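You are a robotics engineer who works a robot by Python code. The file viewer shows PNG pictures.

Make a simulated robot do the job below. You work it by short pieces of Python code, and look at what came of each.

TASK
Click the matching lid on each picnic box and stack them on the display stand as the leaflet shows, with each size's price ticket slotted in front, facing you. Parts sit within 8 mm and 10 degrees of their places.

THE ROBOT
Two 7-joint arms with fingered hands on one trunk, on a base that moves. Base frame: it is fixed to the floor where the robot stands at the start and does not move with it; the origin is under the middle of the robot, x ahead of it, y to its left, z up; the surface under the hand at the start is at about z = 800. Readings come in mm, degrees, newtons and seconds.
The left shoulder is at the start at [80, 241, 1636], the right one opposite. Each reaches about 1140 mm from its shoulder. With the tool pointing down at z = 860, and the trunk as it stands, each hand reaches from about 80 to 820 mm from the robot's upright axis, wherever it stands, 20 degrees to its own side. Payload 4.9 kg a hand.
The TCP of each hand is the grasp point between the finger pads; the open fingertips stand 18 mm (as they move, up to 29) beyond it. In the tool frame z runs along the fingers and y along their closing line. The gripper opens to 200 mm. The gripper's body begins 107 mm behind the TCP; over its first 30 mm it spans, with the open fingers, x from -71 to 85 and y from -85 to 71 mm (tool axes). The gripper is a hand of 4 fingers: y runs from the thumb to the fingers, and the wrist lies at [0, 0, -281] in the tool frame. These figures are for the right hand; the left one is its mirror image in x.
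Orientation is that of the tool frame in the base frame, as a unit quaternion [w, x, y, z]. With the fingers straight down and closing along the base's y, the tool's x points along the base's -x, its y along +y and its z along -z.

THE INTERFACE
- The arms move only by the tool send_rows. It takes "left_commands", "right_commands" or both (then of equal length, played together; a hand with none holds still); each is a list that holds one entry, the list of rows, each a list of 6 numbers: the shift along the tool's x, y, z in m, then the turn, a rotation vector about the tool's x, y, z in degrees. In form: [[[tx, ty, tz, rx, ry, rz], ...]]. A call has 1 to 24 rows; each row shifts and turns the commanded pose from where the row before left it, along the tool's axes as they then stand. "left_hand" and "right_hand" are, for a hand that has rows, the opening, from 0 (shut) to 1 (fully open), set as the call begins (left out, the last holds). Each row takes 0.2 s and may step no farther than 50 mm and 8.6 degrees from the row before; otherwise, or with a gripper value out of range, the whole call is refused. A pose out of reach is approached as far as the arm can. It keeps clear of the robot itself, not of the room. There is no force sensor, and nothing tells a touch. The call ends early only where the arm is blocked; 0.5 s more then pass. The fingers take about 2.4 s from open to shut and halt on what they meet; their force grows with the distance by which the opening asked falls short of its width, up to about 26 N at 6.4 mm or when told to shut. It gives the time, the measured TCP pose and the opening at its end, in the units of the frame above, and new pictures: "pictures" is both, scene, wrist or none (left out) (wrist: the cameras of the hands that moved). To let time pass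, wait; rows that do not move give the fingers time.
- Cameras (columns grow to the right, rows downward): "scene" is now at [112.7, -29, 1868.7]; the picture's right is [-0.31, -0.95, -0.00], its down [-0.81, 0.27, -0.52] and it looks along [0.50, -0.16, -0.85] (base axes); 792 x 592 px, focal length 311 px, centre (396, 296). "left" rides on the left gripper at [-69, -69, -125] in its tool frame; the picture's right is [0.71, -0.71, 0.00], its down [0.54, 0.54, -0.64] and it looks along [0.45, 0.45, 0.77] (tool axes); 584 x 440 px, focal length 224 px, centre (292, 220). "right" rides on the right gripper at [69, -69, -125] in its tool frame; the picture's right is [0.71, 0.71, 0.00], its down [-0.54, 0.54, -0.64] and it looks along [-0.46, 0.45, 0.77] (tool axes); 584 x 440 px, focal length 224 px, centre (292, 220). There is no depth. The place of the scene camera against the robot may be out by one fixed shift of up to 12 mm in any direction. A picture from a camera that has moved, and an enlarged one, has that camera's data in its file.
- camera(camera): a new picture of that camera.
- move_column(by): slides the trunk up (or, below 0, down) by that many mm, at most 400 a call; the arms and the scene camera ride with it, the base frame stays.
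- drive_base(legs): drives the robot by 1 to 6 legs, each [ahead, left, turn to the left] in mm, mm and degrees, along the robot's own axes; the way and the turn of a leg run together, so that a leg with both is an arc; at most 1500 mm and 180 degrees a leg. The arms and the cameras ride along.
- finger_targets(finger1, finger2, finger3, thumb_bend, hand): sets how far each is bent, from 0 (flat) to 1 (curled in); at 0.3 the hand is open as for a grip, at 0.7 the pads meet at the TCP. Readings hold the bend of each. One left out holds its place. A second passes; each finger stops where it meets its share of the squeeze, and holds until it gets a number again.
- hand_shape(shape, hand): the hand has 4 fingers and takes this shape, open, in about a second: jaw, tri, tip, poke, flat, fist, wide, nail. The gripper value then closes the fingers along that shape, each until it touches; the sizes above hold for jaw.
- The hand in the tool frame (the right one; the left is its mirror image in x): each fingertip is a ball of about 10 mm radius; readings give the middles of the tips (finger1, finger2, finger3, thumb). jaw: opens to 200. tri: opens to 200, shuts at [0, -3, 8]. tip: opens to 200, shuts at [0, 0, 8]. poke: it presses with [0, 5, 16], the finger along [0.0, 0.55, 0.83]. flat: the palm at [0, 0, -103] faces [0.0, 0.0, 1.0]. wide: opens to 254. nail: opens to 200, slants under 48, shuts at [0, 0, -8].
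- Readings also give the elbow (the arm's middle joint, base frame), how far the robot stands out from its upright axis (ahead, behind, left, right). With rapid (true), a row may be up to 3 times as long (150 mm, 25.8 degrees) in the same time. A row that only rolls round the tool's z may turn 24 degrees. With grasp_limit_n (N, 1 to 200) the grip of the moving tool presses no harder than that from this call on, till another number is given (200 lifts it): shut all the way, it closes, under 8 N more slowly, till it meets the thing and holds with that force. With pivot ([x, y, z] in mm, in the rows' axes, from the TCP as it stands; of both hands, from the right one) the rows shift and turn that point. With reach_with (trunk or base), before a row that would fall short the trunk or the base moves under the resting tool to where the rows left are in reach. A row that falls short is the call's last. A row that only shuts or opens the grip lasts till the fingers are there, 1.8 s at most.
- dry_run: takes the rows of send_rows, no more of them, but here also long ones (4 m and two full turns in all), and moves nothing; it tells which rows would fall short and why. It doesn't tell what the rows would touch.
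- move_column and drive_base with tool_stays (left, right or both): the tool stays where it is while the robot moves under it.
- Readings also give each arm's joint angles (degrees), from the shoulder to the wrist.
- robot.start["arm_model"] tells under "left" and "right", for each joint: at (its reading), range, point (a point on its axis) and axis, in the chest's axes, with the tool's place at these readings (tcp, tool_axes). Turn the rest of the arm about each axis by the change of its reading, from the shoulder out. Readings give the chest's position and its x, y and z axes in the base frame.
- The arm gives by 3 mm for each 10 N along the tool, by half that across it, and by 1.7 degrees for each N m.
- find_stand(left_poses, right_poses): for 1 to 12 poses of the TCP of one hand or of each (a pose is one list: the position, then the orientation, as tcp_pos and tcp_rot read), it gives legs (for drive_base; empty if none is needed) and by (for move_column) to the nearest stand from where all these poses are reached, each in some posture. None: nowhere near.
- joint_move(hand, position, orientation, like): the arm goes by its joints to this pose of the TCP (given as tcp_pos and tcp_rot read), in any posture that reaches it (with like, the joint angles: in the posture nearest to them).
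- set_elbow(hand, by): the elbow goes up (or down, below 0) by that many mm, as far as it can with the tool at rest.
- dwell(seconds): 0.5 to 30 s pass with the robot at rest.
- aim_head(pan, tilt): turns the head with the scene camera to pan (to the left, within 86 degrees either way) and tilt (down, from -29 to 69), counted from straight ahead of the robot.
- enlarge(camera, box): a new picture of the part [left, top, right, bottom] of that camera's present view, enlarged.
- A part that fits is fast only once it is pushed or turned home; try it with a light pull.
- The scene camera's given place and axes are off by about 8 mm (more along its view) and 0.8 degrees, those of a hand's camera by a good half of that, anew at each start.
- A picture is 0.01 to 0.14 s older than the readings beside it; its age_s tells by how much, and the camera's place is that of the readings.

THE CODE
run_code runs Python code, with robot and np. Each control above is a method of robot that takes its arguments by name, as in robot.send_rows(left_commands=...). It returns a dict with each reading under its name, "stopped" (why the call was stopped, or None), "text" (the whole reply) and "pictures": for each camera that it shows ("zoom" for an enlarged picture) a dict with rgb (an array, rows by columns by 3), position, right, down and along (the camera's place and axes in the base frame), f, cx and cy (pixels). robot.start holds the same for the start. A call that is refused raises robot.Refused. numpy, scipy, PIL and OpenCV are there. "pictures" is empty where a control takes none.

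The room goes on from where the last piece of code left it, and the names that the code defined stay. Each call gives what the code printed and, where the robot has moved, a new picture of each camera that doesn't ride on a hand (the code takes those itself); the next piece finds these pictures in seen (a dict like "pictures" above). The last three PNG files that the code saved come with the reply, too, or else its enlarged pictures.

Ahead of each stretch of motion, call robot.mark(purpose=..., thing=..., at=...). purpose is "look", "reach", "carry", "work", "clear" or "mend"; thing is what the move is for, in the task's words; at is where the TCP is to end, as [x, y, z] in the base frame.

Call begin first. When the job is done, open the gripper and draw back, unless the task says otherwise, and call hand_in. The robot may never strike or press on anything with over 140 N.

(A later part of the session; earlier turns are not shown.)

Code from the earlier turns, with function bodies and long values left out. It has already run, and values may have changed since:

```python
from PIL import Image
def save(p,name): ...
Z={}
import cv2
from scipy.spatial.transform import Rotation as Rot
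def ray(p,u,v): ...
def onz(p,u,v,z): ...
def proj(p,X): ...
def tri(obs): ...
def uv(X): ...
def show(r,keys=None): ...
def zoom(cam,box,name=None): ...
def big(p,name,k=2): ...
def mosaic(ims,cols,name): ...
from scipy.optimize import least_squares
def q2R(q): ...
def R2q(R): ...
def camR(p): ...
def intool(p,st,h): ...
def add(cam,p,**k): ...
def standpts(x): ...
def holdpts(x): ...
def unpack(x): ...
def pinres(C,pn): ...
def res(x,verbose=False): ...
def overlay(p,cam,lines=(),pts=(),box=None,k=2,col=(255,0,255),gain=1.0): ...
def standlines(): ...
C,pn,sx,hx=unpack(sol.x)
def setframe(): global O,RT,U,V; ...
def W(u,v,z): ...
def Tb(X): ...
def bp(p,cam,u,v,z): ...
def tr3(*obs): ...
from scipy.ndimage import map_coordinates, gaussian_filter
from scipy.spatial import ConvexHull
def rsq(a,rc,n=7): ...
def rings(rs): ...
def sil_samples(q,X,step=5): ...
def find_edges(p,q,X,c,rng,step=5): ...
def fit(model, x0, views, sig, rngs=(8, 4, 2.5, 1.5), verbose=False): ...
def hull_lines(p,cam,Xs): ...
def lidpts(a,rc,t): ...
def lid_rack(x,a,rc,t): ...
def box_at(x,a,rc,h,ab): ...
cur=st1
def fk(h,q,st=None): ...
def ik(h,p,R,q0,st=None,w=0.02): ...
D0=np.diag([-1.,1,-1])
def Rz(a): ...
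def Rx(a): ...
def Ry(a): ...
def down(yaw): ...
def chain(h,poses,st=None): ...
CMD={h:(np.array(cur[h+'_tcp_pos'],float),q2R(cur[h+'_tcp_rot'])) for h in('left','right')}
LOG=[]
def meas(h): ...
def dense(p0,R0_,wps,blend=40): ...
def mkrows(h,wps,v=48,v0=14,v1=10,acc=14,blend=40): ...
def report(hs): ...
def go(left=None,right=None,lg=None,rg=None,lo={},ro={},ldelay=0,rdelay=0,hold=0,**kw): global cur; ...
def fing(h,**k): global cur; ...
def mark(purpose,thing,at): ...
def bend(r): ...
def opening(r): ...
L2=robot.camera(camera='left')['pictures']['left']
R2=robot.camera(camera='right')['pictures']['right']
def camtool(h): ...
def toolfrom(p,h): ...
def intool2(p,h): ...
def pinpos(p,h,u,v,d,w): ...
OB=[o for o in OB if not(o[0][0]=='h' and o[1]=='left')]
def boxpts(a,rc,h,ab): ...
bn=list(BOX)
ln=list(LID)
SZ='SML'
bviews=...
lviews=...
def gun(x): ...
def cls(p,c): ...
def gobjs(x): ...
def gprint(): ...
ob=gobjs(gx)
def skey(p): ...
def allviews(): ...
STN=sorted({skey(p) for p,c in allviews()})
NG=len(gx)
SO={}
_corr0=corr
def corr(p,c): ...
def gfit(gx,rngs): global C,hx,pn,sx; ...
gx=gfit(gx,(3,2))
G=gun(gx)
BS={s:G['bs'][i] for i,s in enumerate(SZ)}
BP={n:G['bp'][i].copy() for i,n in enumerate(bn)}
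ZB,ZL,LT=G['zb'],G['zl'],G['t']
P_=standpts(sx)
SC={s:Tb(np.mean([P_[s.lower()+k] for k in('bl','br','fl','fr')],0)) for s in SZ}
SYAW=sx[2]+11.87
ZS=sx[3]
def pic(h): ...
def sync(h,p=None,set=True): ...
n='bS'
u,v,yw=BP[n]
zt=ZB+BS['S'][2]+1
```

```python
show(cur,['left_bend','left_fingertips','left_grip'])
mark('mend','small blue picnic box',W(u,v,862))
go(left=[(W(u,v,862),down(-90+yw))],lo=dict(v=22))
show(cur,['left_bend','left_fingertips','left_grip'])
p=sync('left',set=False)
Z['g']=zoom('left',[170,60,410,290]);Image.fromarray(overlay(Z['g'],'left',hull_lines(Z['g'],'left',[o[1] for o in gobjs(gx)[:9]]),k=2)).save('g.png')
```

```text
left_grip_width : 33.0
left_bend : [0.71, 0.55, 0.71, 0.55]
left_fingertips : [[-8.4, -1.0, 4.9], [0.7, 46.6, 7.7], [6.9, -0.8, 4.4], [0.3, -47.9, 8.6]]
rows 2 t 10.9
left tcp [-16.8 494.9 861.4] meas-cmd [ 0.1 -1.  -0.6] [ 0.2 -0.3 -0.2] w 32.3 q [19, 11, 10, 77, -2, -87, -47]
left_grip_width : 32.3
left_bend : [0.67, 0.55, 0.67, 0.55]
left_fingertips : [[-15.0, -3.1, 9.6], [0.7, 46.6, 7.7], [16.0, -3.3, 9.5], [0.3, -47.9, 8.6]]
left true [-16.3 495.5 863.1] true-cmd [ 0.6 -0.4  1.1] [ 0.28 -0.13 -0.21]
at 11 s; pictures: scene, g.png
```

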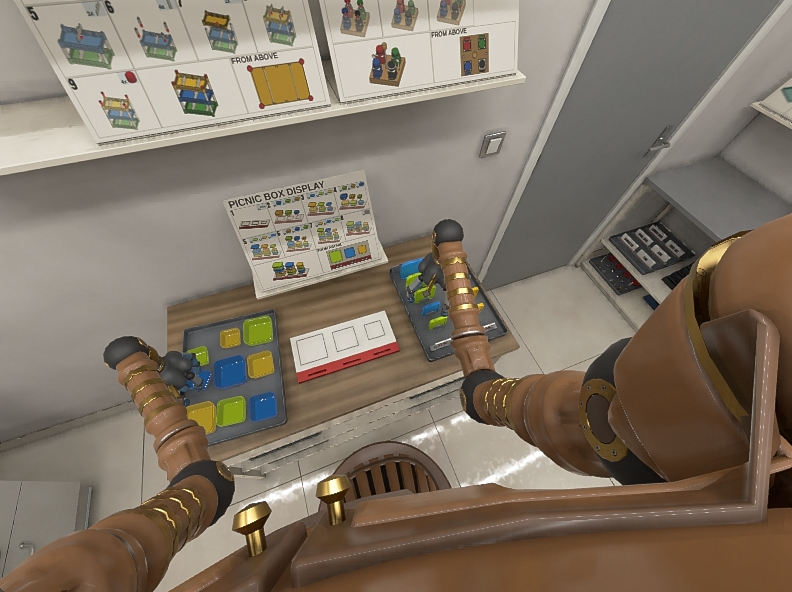

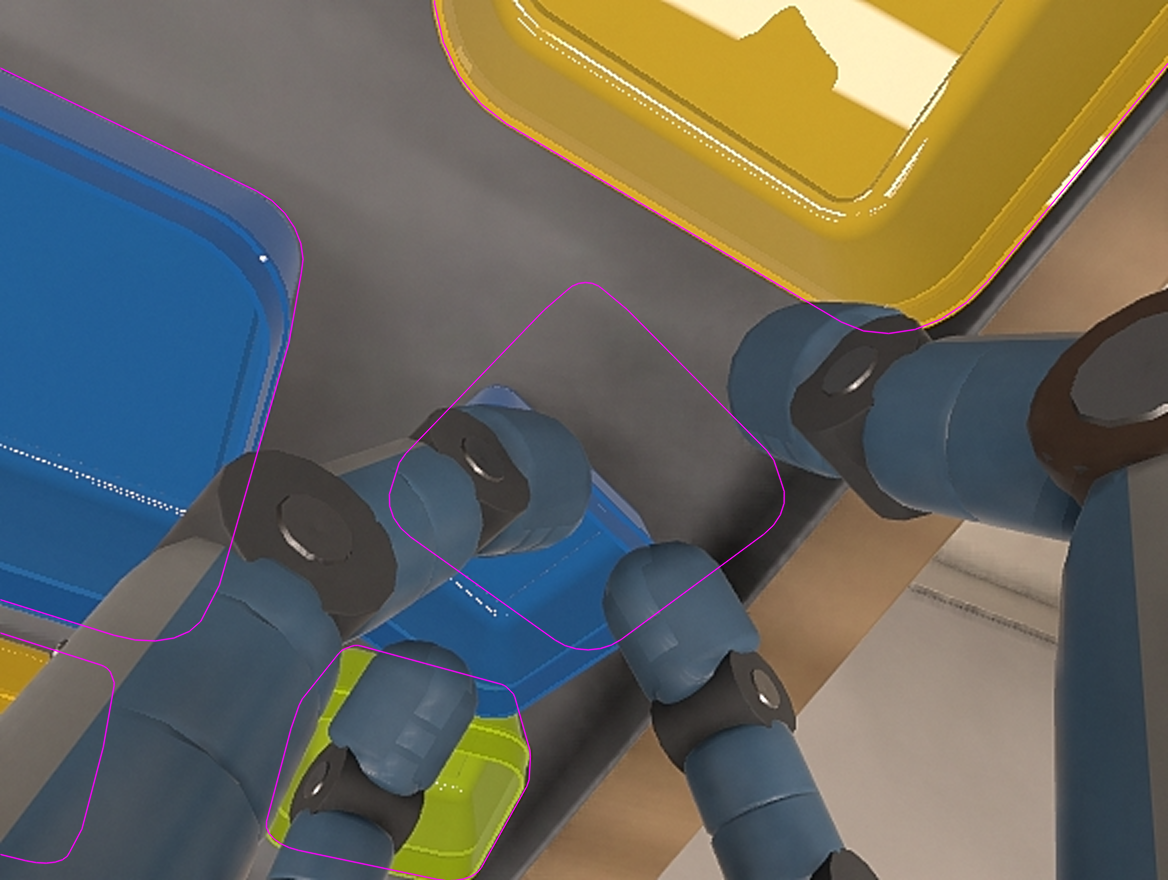

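```python
Z['t3']=zoom('scene',[165,335,265,410],'t3')
def box6(x,s): # u,v,z(rim),yaw,tilt x,tilt y
    return boxpts(*BS[s])@(RT@Rx(x[4])@Ry(x[5])@Rz(x[3])).T+W(*x[:3])
x,e=fit(lambda x:[('B',box6(x,'S'))],[12,486,838.5,-20,0,0],[(Z['g'],'left'),(Z['t3'],'scene')],[10,10,2,10,2,2]);print(x,e)
for n in('gS','bL','yL'):
    print(n,BP[n],fit(lambda x:[(n[0].upper(),box6(x,n[1]))],[*BP[n][:2],ZB+BS[n[1]][2],BP[n][2],0,0],[(Z['g'],'left'),(Z['t3'],'scene')],[5,5,.2,5,.1,.1],rngs=(4,2)))
mosaic([overlay(p,c,hull_lines(p,c,[box6(x,'S')]),k=1) for p,c in[(Z['g'],'left'),(Z['t3'],'scene')]],2,'o')
for a,r_ in LOG[-2:]: print(np.round(np.array(a['left_commands'][0])*[1000,1000,1000,1,1,1],2)); print(r_['text'])
```

```text
[ 10.42 486.01 840.56 -24.74  -1.44  -1.55] (86, 0.17)
gS [ 95.06 488.27   2.87] (array([ 94.68, 488.73, 838.53,   2.73,   0.01,  -0.  ]), (87, 0.15))
bL [  3.33 384.73  -1.87] (array([  2.07, 384.77, 848.13,  -1.89,   0.  ,  -0.01]), (156, 0.1))
yL [-121.49  489.57   -3.65] (array([-121.76,  490.  ,  846.5 ,   -3.25,    0.  ,    0.01]), (71, 0.32))
[[-0.44  0.2  12.01  0.05  0.07 -0.05]
 [-0.69  0.32 18.87  0.07  0.1  -0.07]
 [-0.26  0.12 18.88  0.03  0.04 -0.03]
 [ 0.    0.   12.02  0.    0.    0.  ]
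 [ 0.    0.    5.15  0.    0.    0.  ]]
time_s: 10.0
left_tcp_pos: [879.8, 236.9, 852.2]
left_tcp_rot: [-0.001, 0.875, 0.485, 0.006]
left_grip_width: 33.0
left_shape: fingers
left_bend: [0.71, 0.55, 0.71, 0.55]
left_fingertips: [[-8.4, -1.0, 4.9], [0.7, 46.6, 7.7], [6.9, -0.8, 4.4], [0.3, -47.9, 8.6]]
left_joint angles: [19.2, 11.7, 9.9, 74.0, -2.1, -85.0, -47.2]
left_elbow: [481.9, 131.6, 1205.3]
right_tcp_pos: [727.2, -586.1, 965.7]
right_tcp_rot: [0.0, 0.777, 0.629, -0.002]
right_grip_width: 145.2
right_shape: jaw
right_bend: [0.41, 0.41, 0.41, 0.41]
right_fingertips: [[80.8, -0.6, 9.4], [0.1, 80.9, 9.2], [-80.4, 0.5, 9.2], [0.6, -81.9, 8.4]]
right_joint angles: [18.1, 10.8, -7.9, 91.0, 1.2, -101.6, -11.6]
right_elbow: [347.7, -419.4, 1204.4]
left joints allow a turn about the tool's z of: [130.0, -220.0]
trunk travel left (down, up): [-654.0, 186.0]
robot x, y, heading: [216.5, -103.4, -13.4]
stands out: [716.0, 300.0, 558.0, 460.0]
chest position: [221.2, -106.9, 1635.7]
chest axes: [[0.9722, -0.234, -0.0008], [0.234, 0.9722, 0.0016], [0.0005, -0.0017, 1.0]]
head pan, tilt: [-18.1, 58.3]
[[  0.     0.   -13.13   0.     0.     0.  ]
 [  0.     0.    -9.38   0.     0.     0.  ]]
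time_s: 10.9
left_tcp_pos: [878.8, 236.1, 861.4]
left_tcp_rot: [0.0, 0.875, 0.485, 0.003]
left_grip_width: 32.3
left_shape: fingers
left_bend: [0.67, 0.55, 0.67, 0.55]
left_fingertips: [[-15.0, -3.1, 9.6], [0.7, 46.6, 7.7], [16.0, -3.3, 9.5], [0.3, -47.9, 8.6]]
left_joint angles: [19.1, 10.9, 9.9, 76.8, -1.9, -87.0, -47.1]
left_elbow: [480.1, 131.4, 1204.2]
right_tcp_pos: [729.3, -585.5, 966.1]
right_tcp_rot: [0.0, 0.779, 0.628, -0.002]
right_grip_width: 145.2
right_shape: jaw
right_bend: [0.41, 0.41, 0.41, 0.41]
right_fingertips: [[80.8, -0.6, 9.4], [0.1, 80.9, 9.2], [-80.4, 0.5, 9.2], [0.6, -81.9, 8.4]]
right_joint angles: [18.2, 10.5, -7.8, 91.6, 1.2, -101.9, -11.6]
right_elbow: [350.5, -416.6, 1203.6]
left joints allow a turn about the tool's z of: [130.0, -220.0]
trunk travel left (down, up): [-654.0, 186.0]
robot x, y, heading: [216.8, -103.4, -13.5]
stands out: [717.0, 300.0, 557.0, 458.0]
chest position: [226.6, -106.2, 1635.3]
chest axes: [[0.9721, -0.2345, -0.0034], [0.2345, 0.9721, -0.0003], [0.0034, -0.0005, 1.0]]
head pan, tilt: [-18.1, 58.3]
at 11 s; pictures: t3.png, o.png
```

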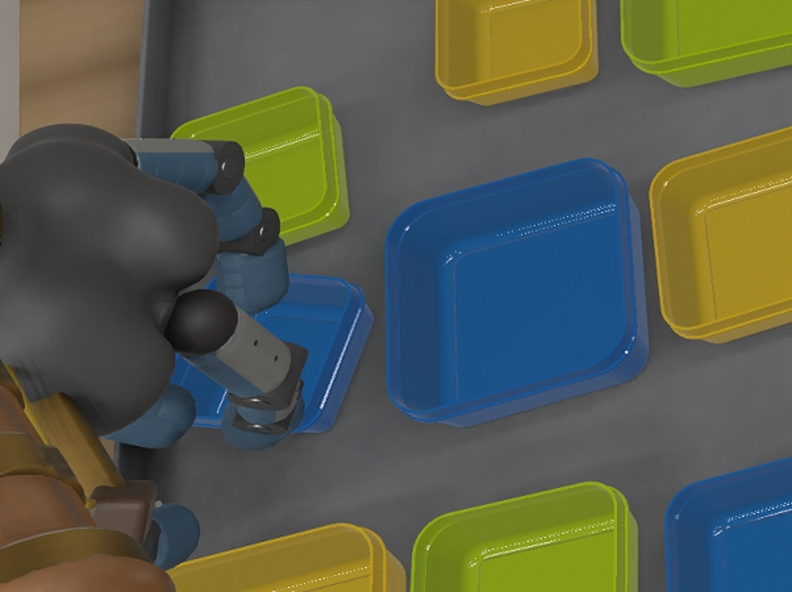

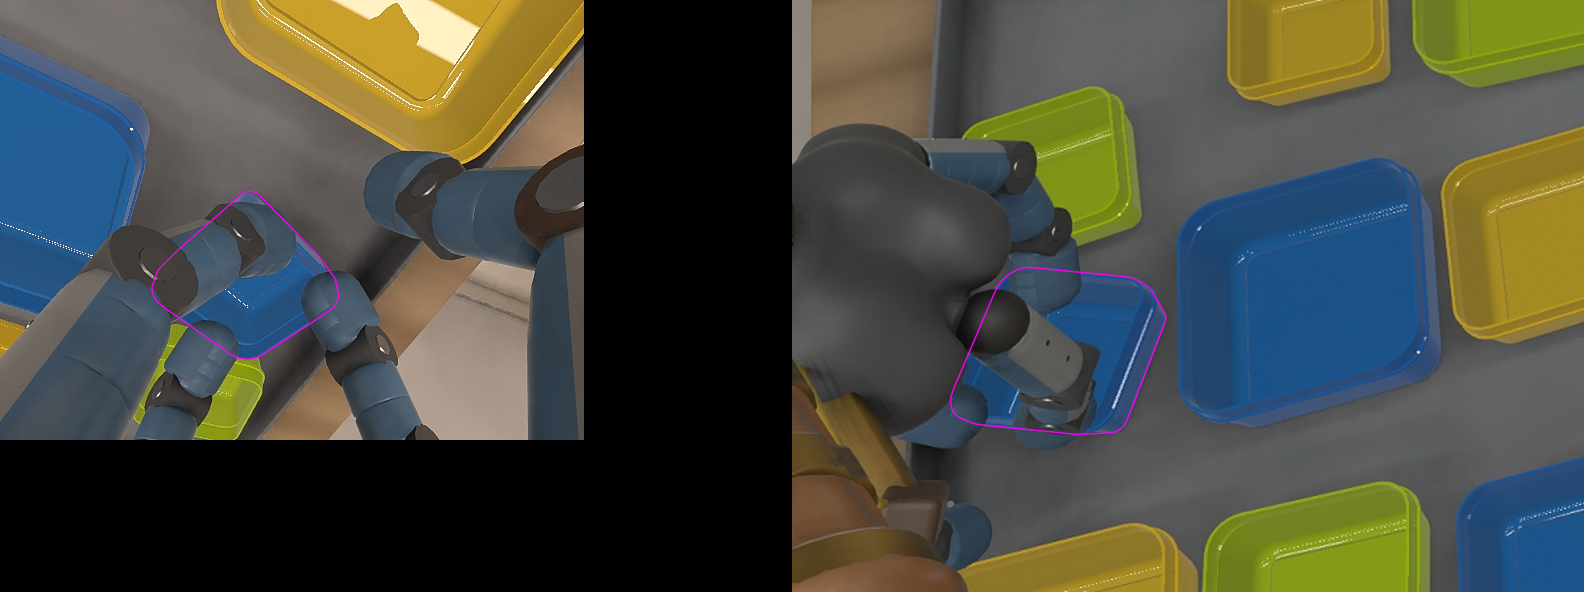

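```python
x,e=fit(lambda x:[('B',box6(x,'S'))],[11,486,838.5,-24,0,0],[(Z['g'],'left'),(Z['t3'],'scene')],[10,10,.2,10,.1,.1],rngs=(4,2,1.5));print(x,e)
BP['bS']=x[[0,1,3]]
FR=np.array([10,47.5,81,110]);FJ=np.array([[10,8,24,-17,45,-52],[47.5,8,62,-16.6,75.7,-53.7],[81,9,93,-15.4,92.5,-58],[110,8,106.4,-21.3,93,-60.4]])
def finger_pts(r,d):
    j=np.array([np.interp(r,FR,FJ[:,k]) for k in range(6)]+[55,-112]).reshape(4,2);out=[]
    for a,b in zip(j[:-1],j[1:]):
        for t in np.linspace(0,1,12): q=a+(b-a)*t;out.append([d[0]*q[0],d[1]*q[0],q[1]])
    return np.array(out)
def prism(X,u,v,yw,a,rc,ztop,b=None):
    P=(X-[u,v,0])@Rz(yw);q=np.abs(P[:,:2])-[a-rc,(b or a)-rc]
    d2=np.linalg.norm(np.maximum(q,0),axis=1)+np.minimum(q.max(1),0)-rc;dz=P[:,2]-ztop
    return np.where((d2>0)&(dz>0),np.hypot(d2,dz),np.maximum(d2,dz))
INTRAY=set(bn)
def clear_tray(pos,yaw,r,skip):
    out={}
    for nm,d in(('f2',(0,1)),('th',(0,-1))):
        X=finger_pts(r,d)@(Rz(yaw)@D0).T+pos
        out[nm]=min((round(float(prism(X,*BP[n],*BS[n[1]][:2],ZB+BS[n[1]][2]).min()-10.5),1),n) for n in INTRAY if n!=skip)
    return out
for n in bn:
    a=BS[n[1]][0];pos=np.array([*BP[n][:2],ZB+BS[n[1]][2]+3])
    print(n,clear_tray(pos,BP[n][2]-90,a+14,n),clear_tray(pos,BP[n][2],a+14,n))
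for k,(u_,v_) in dict(fr=(702,398),f=(400,496),f2=(600,440)).items(): print(k,bp(Z['tr2b'],'scene',u_,v_,825))
u,v,yw=BP['bS']
mark('mend','small blue picnic box',W(u,v,872))
fing('left',finger1=1,finger3=1)
go(left=[(W(u-1,v,872),down(-90+yw))],lo=dict(v=15))
show(cur,['left_bend','left_fingertips','left_grip'])
p=sync('left',set=False)
Z['g']=zoom('left',[170,60,410,290]);Image.fromarray(overlay(Z['g'],'left',hull_lines(Z['g'],'left',[box6(x,'S')]),k=2)).save('g.png')
```

```text
[ 11.46 486.73 838.51 -23.43   0.    -0.01] (80, 0.18)
yL {'f2': (21.0, 'bS'), 'th': (56.3, 'gM')} {'f2': (101.7, 'bS'), 'th': (-11.7, 'gM')}
gM {'f2': (10.4, 'bL'), 'th': (41.7, 'yL')} {'f2': (-15.4, 'yL'), 'th': (-9.2, 'bM')}
bS {'f2': (-3.3, 'gS'), 'th': (20.4, 'yL')} {'f2': (26.7, 'gS'), 'th': (-6.1, 'bL')}
gS {'f2': (70.9, 'yS'), 'th': (-9.6, 'bS')} {'f2': (43.6, 'bS'), 'th': (17.6, 'yS')}
yS {'f2': (42.0, 'gL'), 'th': (14.5, 'bL')} {'f2': (21.1, 'gS'), 'th': (-12.4, 'gL')}
bL {'f2': (22.9, 'yS'), 'th': (14.6, 'gM')} {'f2': (-2.2, 'bS'), 'th': (-11.7, 'yM')}
gL {'f2': (67.1, 'yS'), 'th': (14.6, 'yM')} {'f2': (-5.1, 'yS'), 'th': (83.9, 'yM')}
yM {'f2': (10.4, 'gL'), 'th': (31.3, 'bM')} {'f2': (-15.4, 'bL'), 'th': (71.6, 'gL')}
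bM {'f2': (31.1, 'yM'), 'th': (57.8, 'gM')} {'f2': (-8.9, 'gM'), 'th': (98.0, 'yM')}
fr [-212.8   234.33  825.  ]
f [-209.74  385.53  825.  ]
f2 [-216.08  286.94  825.  ]
left bend [0.71, 0.55, 0.71, 0.55] tips [[-7.1, 0.3, 5.8], [0.7, 46.6, 7.7], [7.8, 0.1, 5.6], [0.3, -47.9, 8.6]] w 33.3 None
rows 3 t 12.7
left tcp [  8.9 486.1 871. ] meas-cmd [-1.6 -0.6 -1. ] [0.1 0.2 0.2] w 33.3 q [18, 14, 9, 74, -2, -88, -48]
left_grip_width : 33.3
left_bend : [0.71, 0.55, 0.71, 0.55]
left_fingertips : [[-7.1, 0.3, 5.8], [0.7, 46.6, 7.7], [7.8, 0.1, 5.6], [0.3, -47.9, 8.6]]
left true [ 10.8 487.  871.3] true-cmd [ 0.3  0.3 -0.7] [0.28 0.1  0.26]
at 13 s; pictures: scene, g.png
```

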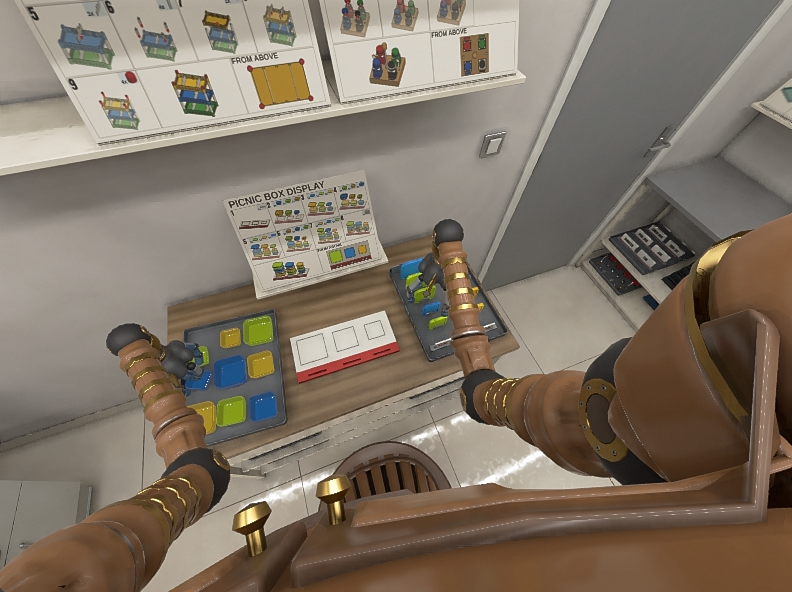

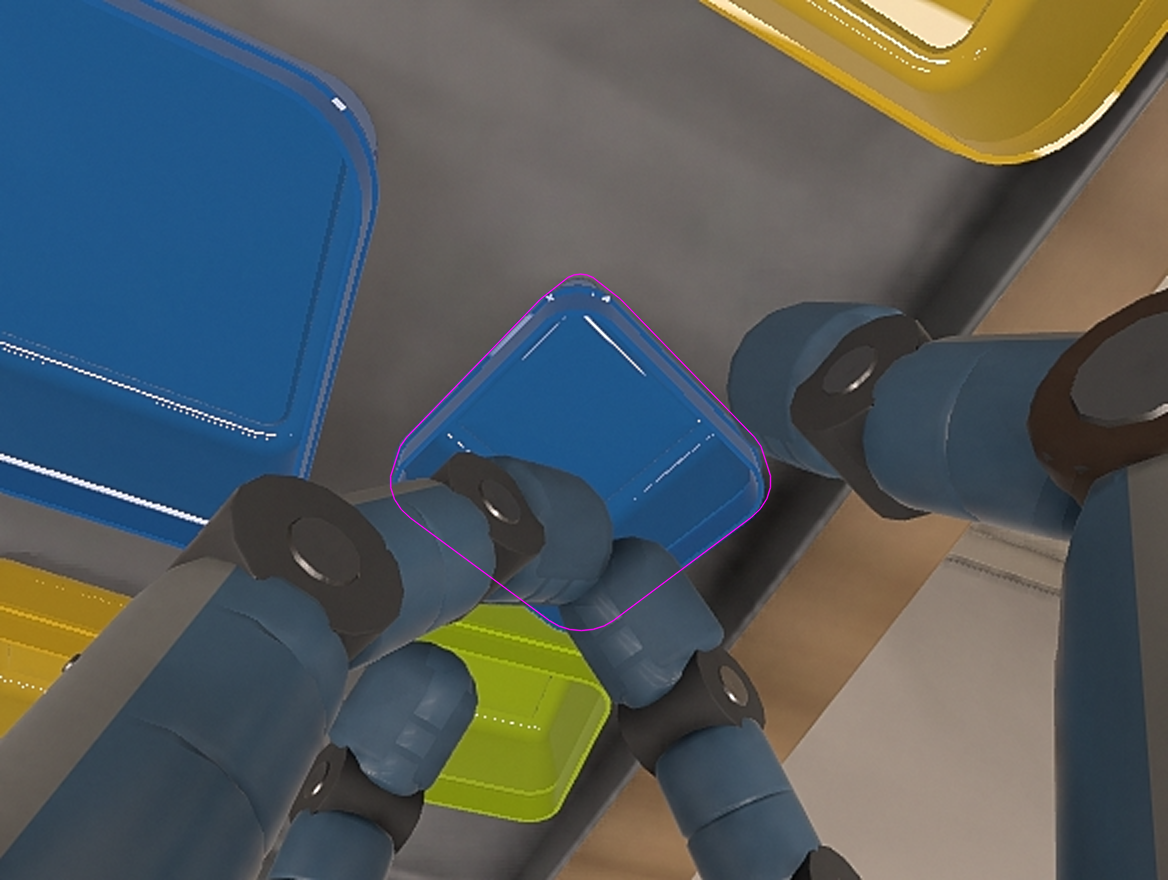

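```python
xb,e=fit(lambda x:[('B',box6(x,'S'))],[11,486,838.5,-24,0,0],[(Z['g'],'left')],[10,10,.2,10,.1,.1],rngs=(3,2,1.5));print(xb,e)
BP['bS']=xb[[0,1,3]];u,v,yw=BP['bS']
for dy in(0,-1.5,-2.5):
  for dx in(0,-2):
    for dyaw in(0,-4,-7):
        R=Rz(yw-90+dyaw)@D0;pos=np.array([u,v,842.])+R@[dx,dy,0]
        own=[round(float(prism(finger_pts(r_,d)@R.T+pos,u,v,yw,*BS['S'][:2],838.5).min()-10),1) for r_,d in((46.6,(0,1)),(47.9,(0,-1)))]
        print(dy,dx,dyaw,clear_tray(pos,yw-90+dyaw,46.6,'bS')['f2'],own)
```

```text
[ 12.39 486.47 838.49 -24.03   0.    -0.01] (58, 0.14)
0 0 0 (-4.3, 'gS') [4.8, 6.1]
0 0 -4 (-2.5, 'gS') [4.7, 6.0]
0 0 -7 (-0.7, 'gS') [4.5, 5.8]
0 -2 0 (-3.4, 'gS') [4.8, 6.1]
0 -2 -4 (-1.2, 'gS') [4.6, 6.1]
0 -2 -7 (0.7, 'gS') [4.2, 6.0]
-1.5 0 0 (-3.0, 'gS') [3.3, 7.6]
-1.5 0 -4 (-1.5, 'gS') [3.2, 7.5]
-1.5 0 -7 (0.1, 'gS') [3.0, 7.3]
-1.5 -2 0 (-2.3, 'gS') [3.3, 7.6]
-1.5 -2 -4 (-0.3, 'gS') [3.1, 7.6]
-1.5 -2 -7 (1.5, 'gS') [2.7, 7.5]
-2.5 0 0 (-2.3, 'gS') [2.3, 8.6]
-2.5 0 -4 (-0.8, 'gS') [2.2, 8.5]
-2.5 0 -7 (0.8, 'gS') [2.0, 8.2]
-2.5 -2 0 (-1.5, 'gS') [2.3, 8.6]
-2.5 -2 -4 (0.4, 'gS') [2.1, 8.6]
-2.5 -2 -7 (2.1, 'gS') [1.8, 8.5]
at 13 s; pictures: none, as the robot has not moved
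```

```python
sync('left')
R=Rz(yw-96)@D0;pos=np.array([u,v,841.5])+R@[-2,-2.3,0]
mark('reach','small blue picnic box',W(*pos))
go(left=[(W(*(pos+[0,0,18])),RT@R),(W(*pos),RT@R)],lo=dict(v=10,v0=8,v1=4,acc=3,blend=5))
p=sync('left',set=False);lag=toolfrom(p,'left')[0][2]-CMD['left'][0][2]
if lag<2:
    fing('left',finger2=bend(36),thumb=bend(36))
Z['g']=zoom('left',[170,60,410,290]);Image.fromarray(overlay(Z['g'],'left',hull_lines(Z['g'],'left',[box6(xb,'S')]),k=2)).save('g.png')
```

```text
left true [ 10.8 487.  871.3] true-cmd [ 0.3  0.3 -0.7] [0.28 0.1  0.26]
rows 7 t 14.5
left tcp [  9.1 484.8 841.2] meas-cmd [-0.3 -1.1 -0.3] [-0.3 -0.2 -0.3] w 33.3 q [19, 14, 8, 69, -2, -83, -56]
left true [ 10.  484.7 841.5] true-cmd [ 0.6 -1.2 -0. ] [-0.32 -0.3  -0.16]
Traceback (most recent call last):
  File "code27", line 8, in <module>
    fing('left',finger2=bend(36),thumb=bend(36))
    ~~~~^^^^^^^^^^^^^^^^^^^^^^^^^^^^^^^^^^^^^^^^
  File "code17", line 55, in fing
    cur=robot.finger_targets(hand=h,**{a:float(b) for a,b in k.items()});print(h,'bend',cur[h+'_bend'],'tips',cur[h+'_fingertips'],'w',cur[h+'_grip_width'],cur['stopped'])
Refused: name a hand and at least one of finger1, finger2, finger3, thumb_bend, and nothing else
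at 15 s; pictures: scene
```

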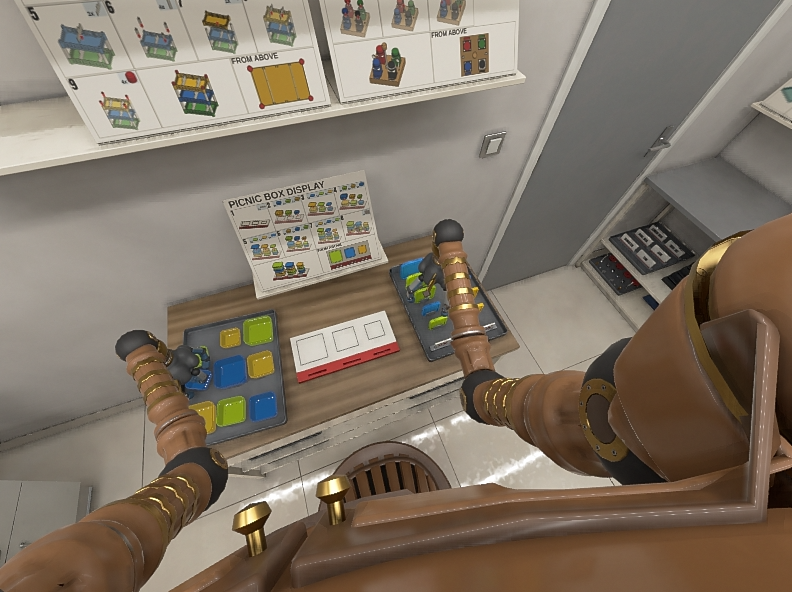

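```python
def fing(h,**k):
    global cur
    if 'thumb' in k: k['thumb_bend']=k.pop('thumb')
    cur=robot.finger_targets(hand=h,**{a:float(b) for a,b in k.items()});print(h,'bend',cur[h+'_bend'],'tips',cur[h+'_fingertips'],'w',cur[h+'_grip_width'],cur['stopped'])
fing('left',finger2=bend(35),thumb=bend(35))
p=sync('left',set=False)
Z['g']=zoom('left',[170,60,410,290]);Image.fromarray(overlay(Z['g'],'left',hull_lines(Z['g'],'left',[box6(xb,'S')]),k=2)).save('g.png')
```

```text
left bend [0.71, 0.58, 0.71, 0.6] tips [[-7.1, 0.3, 5.8], [0.1, 40.3, 9.6], [7.8, 0.1, 5.6], [0.5, -36.1, 8.6]] w 21.3 None
left true [ 10.  484.7 841.8] true-cmd [ 0.6 -1.2  0.3] [-0.3  -0.37 -0.15]
at 16 s; pictures: scene, g.png
```

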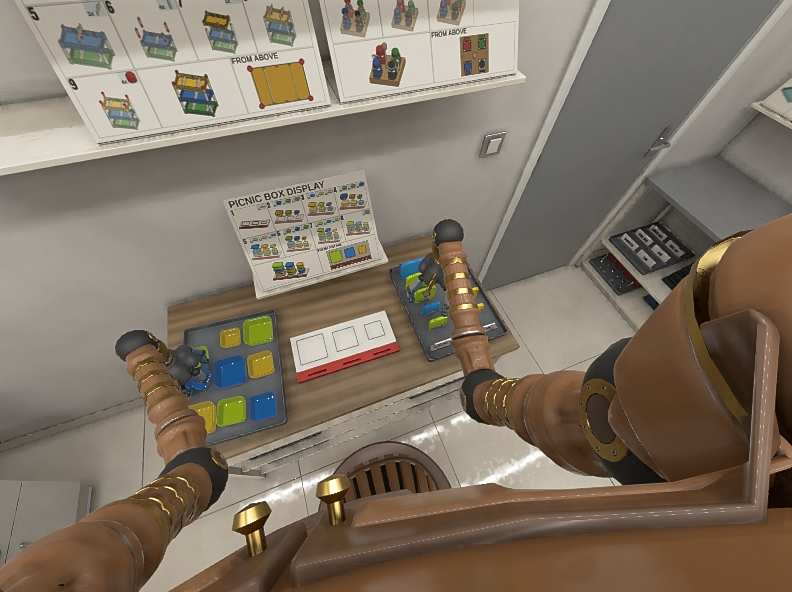

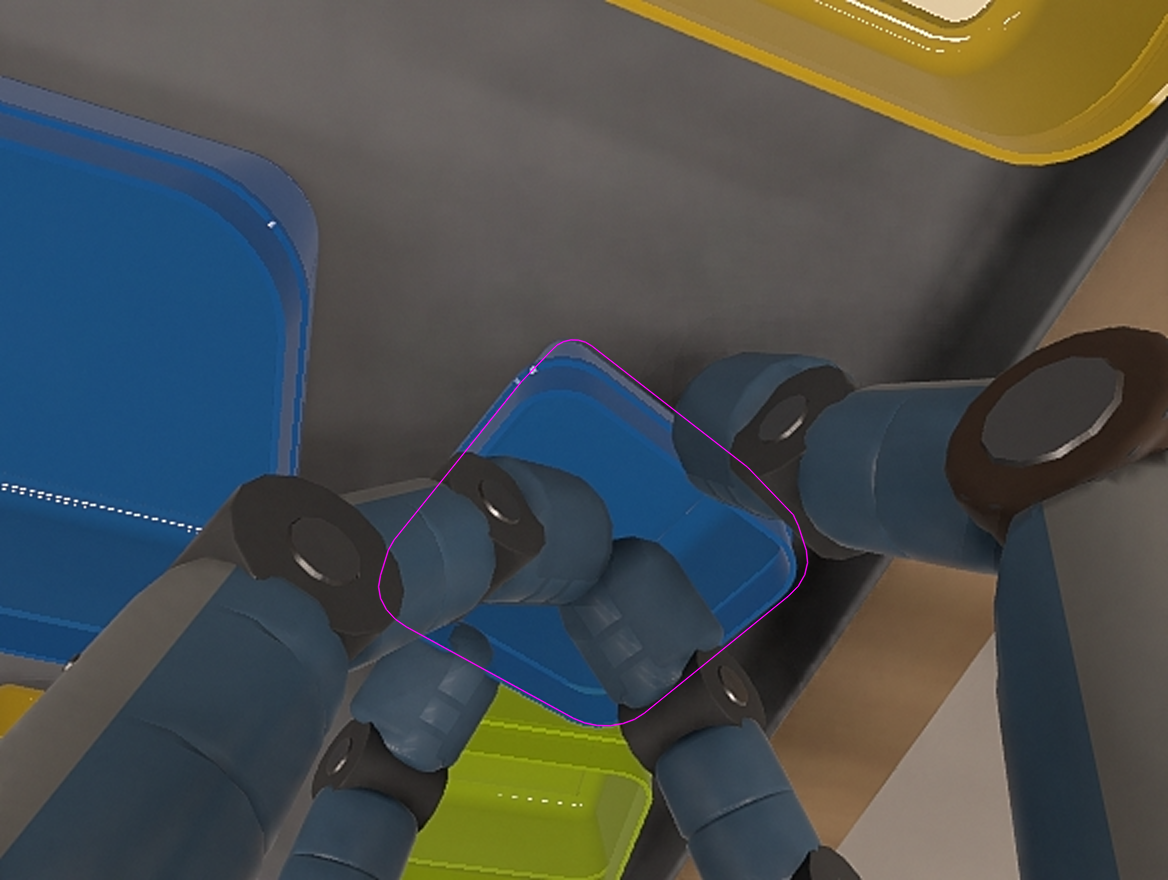

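```python
fing('left',finger2=.66,thumb=.66)
p0,R0_=CMD['left']
mark('carry','small blue picnic box',W(*SC['S'][:2],857))
go(left=[(p0+[0,0,60],R0_)],lo=dict(v=25,v0=8))
show(cur,['left_bend','left_fingertips','left_grip'])
def inhand_box(n,h='left',x0=None,name='g',sig=(4,4,3,6,4,4)):
    p=zoom(h,[190,110,390,290]);q=corr(intool2(p,h),C[h]);P=boxpts(*BS[n[1]])*[1,1,-1]
    m=lambda x:[(n[0].upper(),P@(Rx(x[4])@Ry(x[5])@Rz(x[3])).T+x[:3])]
    x,e=fit(m,x0 if x0 is not None else [0,0,2,0,0,0],[(q,None)],sig,rngs=(4,2.5,1.5,1))
    X=m(x)[0][1];hv=ConvexHull(proj(q,X)).vertices
    Image.fromarray(overlay(q,None,[X[np.r_[hv,hv[0]]],X[np.r_[0:28,0]]],k=2)).save(name+'.png');print('in hand',x,e);return x,p
xi,p=inhand_box('bS',x0=[0.5,2.5,3,-6,0,0])
```

```text
left bend [0.71, 0.55, 0.71, 0.65] tips [[-7.1, 0.3, 5.8], [-0.5, 43.4, 14.3], [7.8, 0.1, 5.6], [-0.5, -30.9, 14.1]] w 18.1 None
rows 4 t 18.1
left tcp [  9.4 486.4 901.3] meas-cmd [-0.   0.5 -0.2] [-0.  -0.2 -0.2] w 18.4 q [19, 13, 8, 79, -2, -92, -55]
left_grip_width : 18.4
left_bend : [0.71, 0.55, 0.71, 0.65]
left_fingertips : [[-7.1, 0.3, 5.8], [-0.5, 43.4, 14.3], [7.8, 0.1, 5.6], [-0.2, -32.0, 14.2]]
in hand [ 1.57  7.55  4.9  -3.5   1.85  0.87] (42, 0.12)
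at 18 s; pictures: scene, g.png
```

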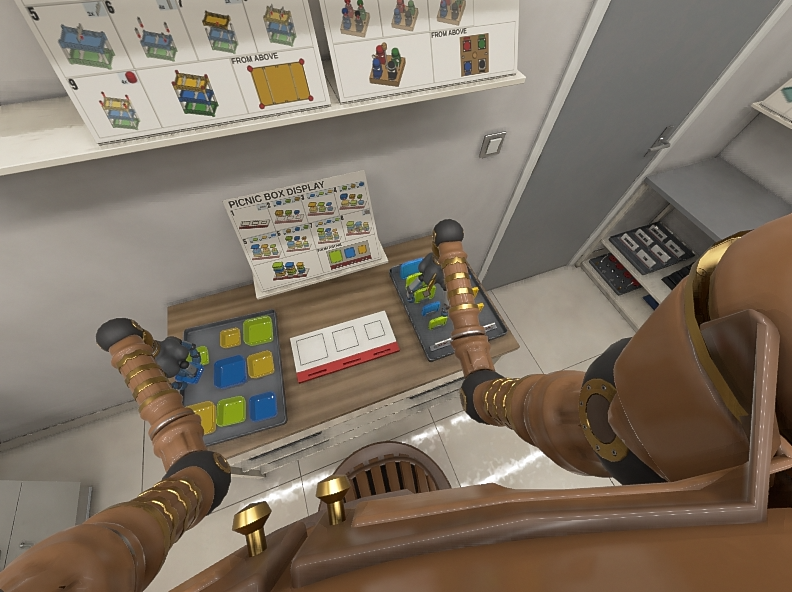

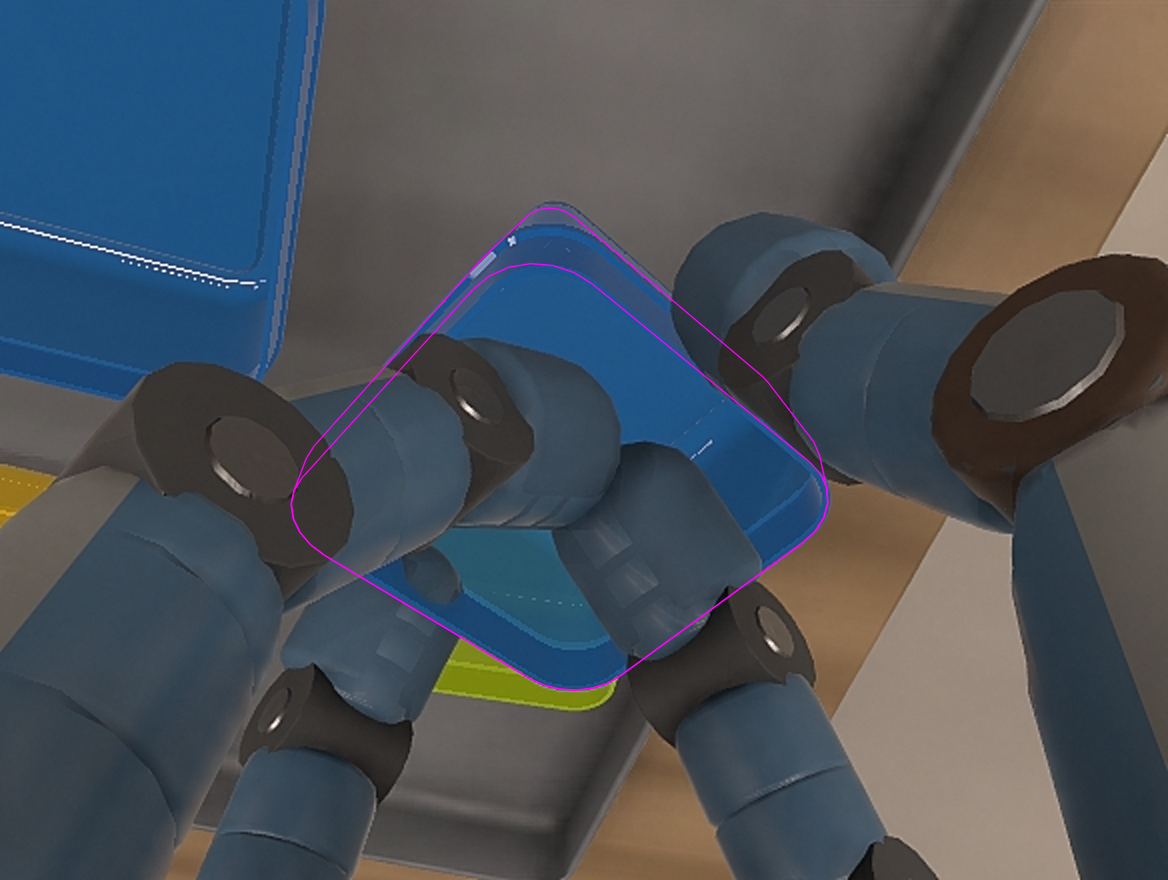

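```python
def toolfor(xi,pos,yaw,tilt=False):
    Ro=(Rx(xi[4])@Ry(xi[5]) if tilt else np.eye(3))@Rz(xi[3]);R=down(yaw)@Ro.T
    return W(*pos)-R@xi[:3],R
xi[:3]=[1,6,4]
pt,Rt=toolfor(xi,[*SC['S'][:2],ZS+BS['S'][2]+12],-90+SYAW)
mark('carry','small blue picnic box',pt)
go(left=[(W(5,380,920),down(-108)),(pt+RT@[0,60,45],Rt),(pt,Rt)],lo=dict(blend=60,v1=6))
def szoom(X,half=50,name=None):
    p=robot.camera(camera='scene')['pictures']['scene'];c=proj(corr(p,C['scene']),X)[0]
    return zoom('scene',[c[0]-half*4/3,c[1]-half,c[0]+half*4/3,c[1]+half],name)
def look_box(n,xi,extra=(),name='g',sig=(4,4,3,6,3,3)):
    p=zoom('left',[172,90,412,270]);t,R=toolfrom(p,'left');ps=szoom(t);P=boxpts(*BS[n[1]])*[1,1,-1]
    m=lambda x:[(n[0].upper(),(P@(Rx(x[4])@Ry(x[5])@Rz(x[3])).T+x[:3])@R.T+t)]
    x,e=fit(m,xi,[(p,'left'),(ps,'scene')],sig,rngs=(4,2.5,1.5,1));X=m(x)[0][1]
    Ro=RT.T@R@Rx(x[4])@Ry(x[5])@Rz(x[3])@D0;eul=Rot.from_matrix(Ro).as_euler('zxy',degrees=True)
    print('in hand',x,e,'| rim at',Tb(t+R@x[:3]),'bottom at',Tb(X[-28:].mean(0)),'yaw,tilts',eul)
    mosaic([overlay(p,'left',hull_lines(p,'left',[X])+[X[np.r_[0:28,0]]]+list(extra),k=1.5),overlay(ps,'scene',hull_lines(ps,'scene',[X])+list(extra),box=(146,46,646,546),k=1.32)],2,name)
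    return x,p
xi,p=look_box('bS',xi,standlines());sync('left',p,set=False);print(SC['S'])
```

```text
rows 16 t 22.4
left tcp [  -7.8 -118.1  868.8] meas-cmd [-4.2  0.1  0.4] [-0.2 -0.  -0.2] w 18.4 q [-28, 24, -13, 59, 6, -82, 37]
in hand [ 1.6   6.12  5.78 -2.13 -1.96  1.81] (68, 0.26) | rim at [   0.87 -116.97  864.16] bottom at [   2.09 -115.98  832.12] yaw,tilts [-91.62   1.77  -2.18]
left true [  -5.4 -118.2  869.9] true-cmd [-1.8  0.   1.6] [ 0.09 -0.1  -0.13]
[   2.51 -117.6   822.29]
at 22 s; pictures: scene, g.png
```

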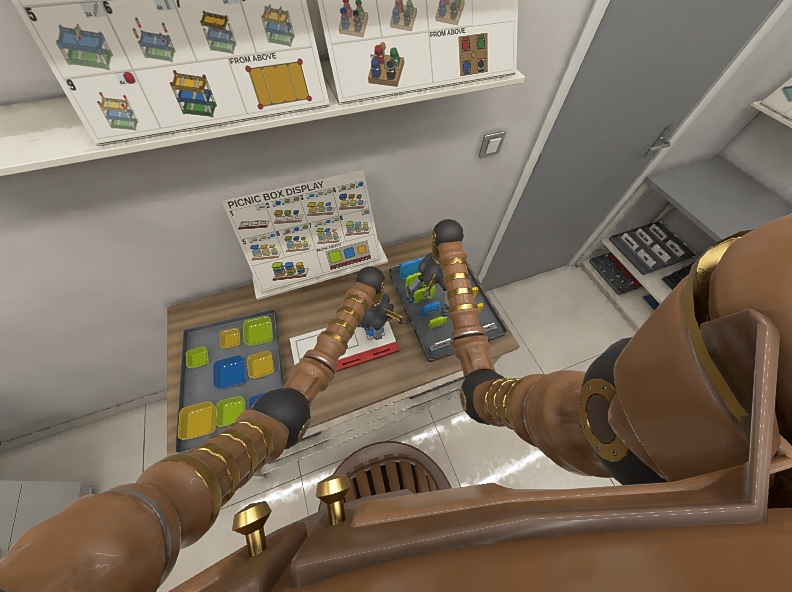

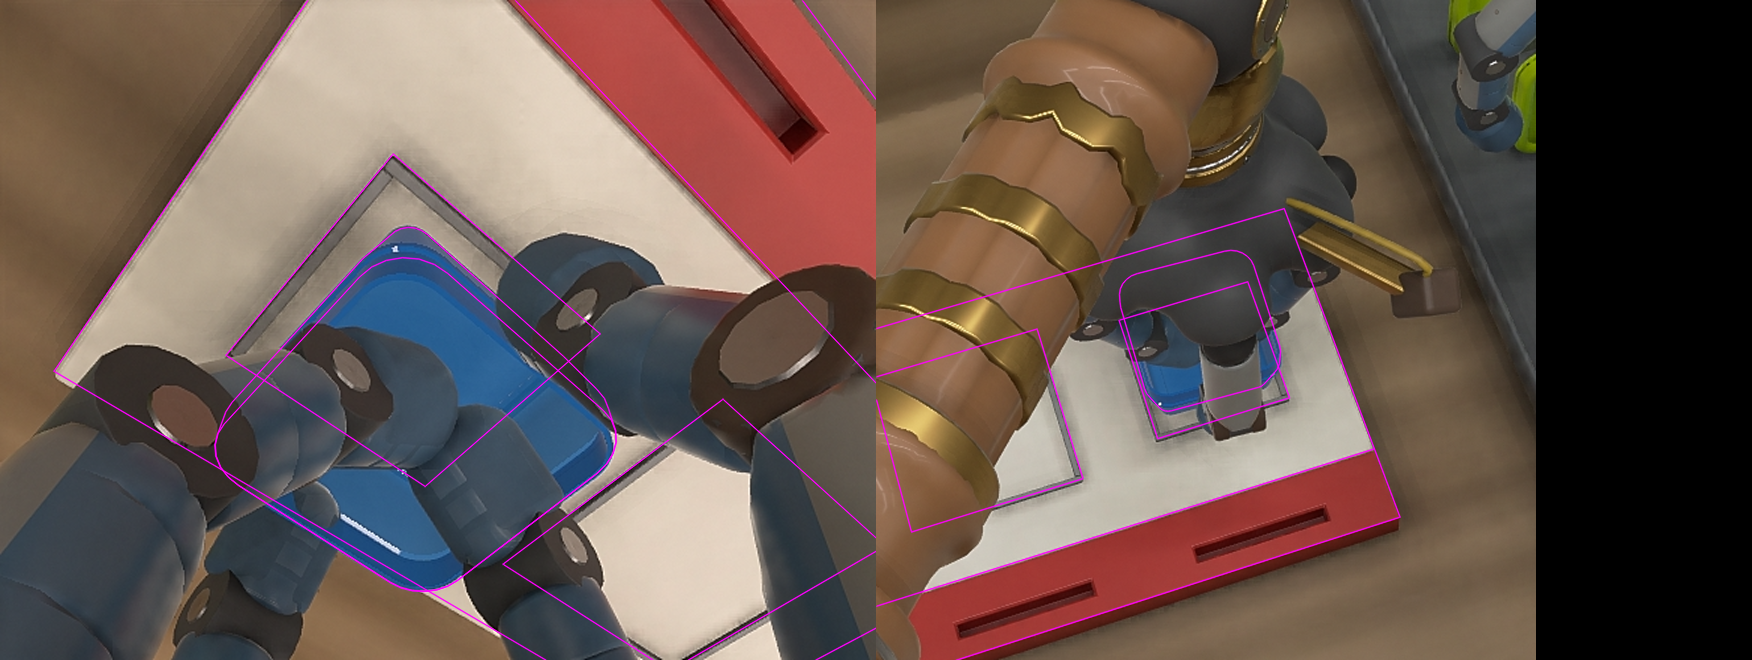

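```python
def shifted(h,d,dyaw=0,about=None):
    p,R=CMD[h];Q=Rz(dyaw);c=p if about is None else about
    return c+Q@(p-c)+RT@np.array(d,float),Q@R
def lag(h):
    t,R=toolfrom(pic(h),h);return RT.T@(t-CMD[h][0])
def halfsync(h,k=0.5):
    t,R=toolfrom(pic(h),h);p0,R0_=CMD[h];CMD[h]=(p0+k*(t-p0),Rot.from_rotvec(k*Rot.from_matrix(R@R0_.T).as_rotvec()).as_matrix()@R0_)
halfsync('left');l0=lag('left')
a=shifted('left',[1,-1,-6],1.5);b=shifted('left',[1,-1,-12.5],1.5)
mark('carry','small blue picnic box',b[0])
go(left=[a,b],lo=dict(v=6,v0=6,v1=3,acc=2,blend=3));print('lag',lag('left')-l0)
mark('clear','small blue picnic box',b[0]+[0,0,50])
fing('left',finger2=bend(55),thumb=bend(55))
xi2,p=look_box('bS',xi,standlines())
```

```text
rows 4 t 23.7
left tcp [  -4.9 -119.1  857.1] meas-cmd [-1.5  0.1  0.4] [-0.2 -0.3 -0.1] w 18.4 q [-28, 25, -13, 56, 5, -80, 39]
lag [ 0.25 -0.85 -0.35]
left bend [0.71, 0.52, 0.71, 0.52] tips [[-7.1, 0.3, 5.8], [-0.2, 55.0, 8.6], [7.8, 0.1, 5.6], [0.8, -55.5, 9.0]] w 40.3 None
in hand [ 1.34  5.52  6.47 -2.05 -2.13  0.91] (83, 0.22) | rim at [   1.32 -118.86  850.66] bottom at [   2.75 -118.39  818.61] yaw,tilts [-90.17   0.83  -2.55]
at 25 s; pictures: scene, g.png
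```

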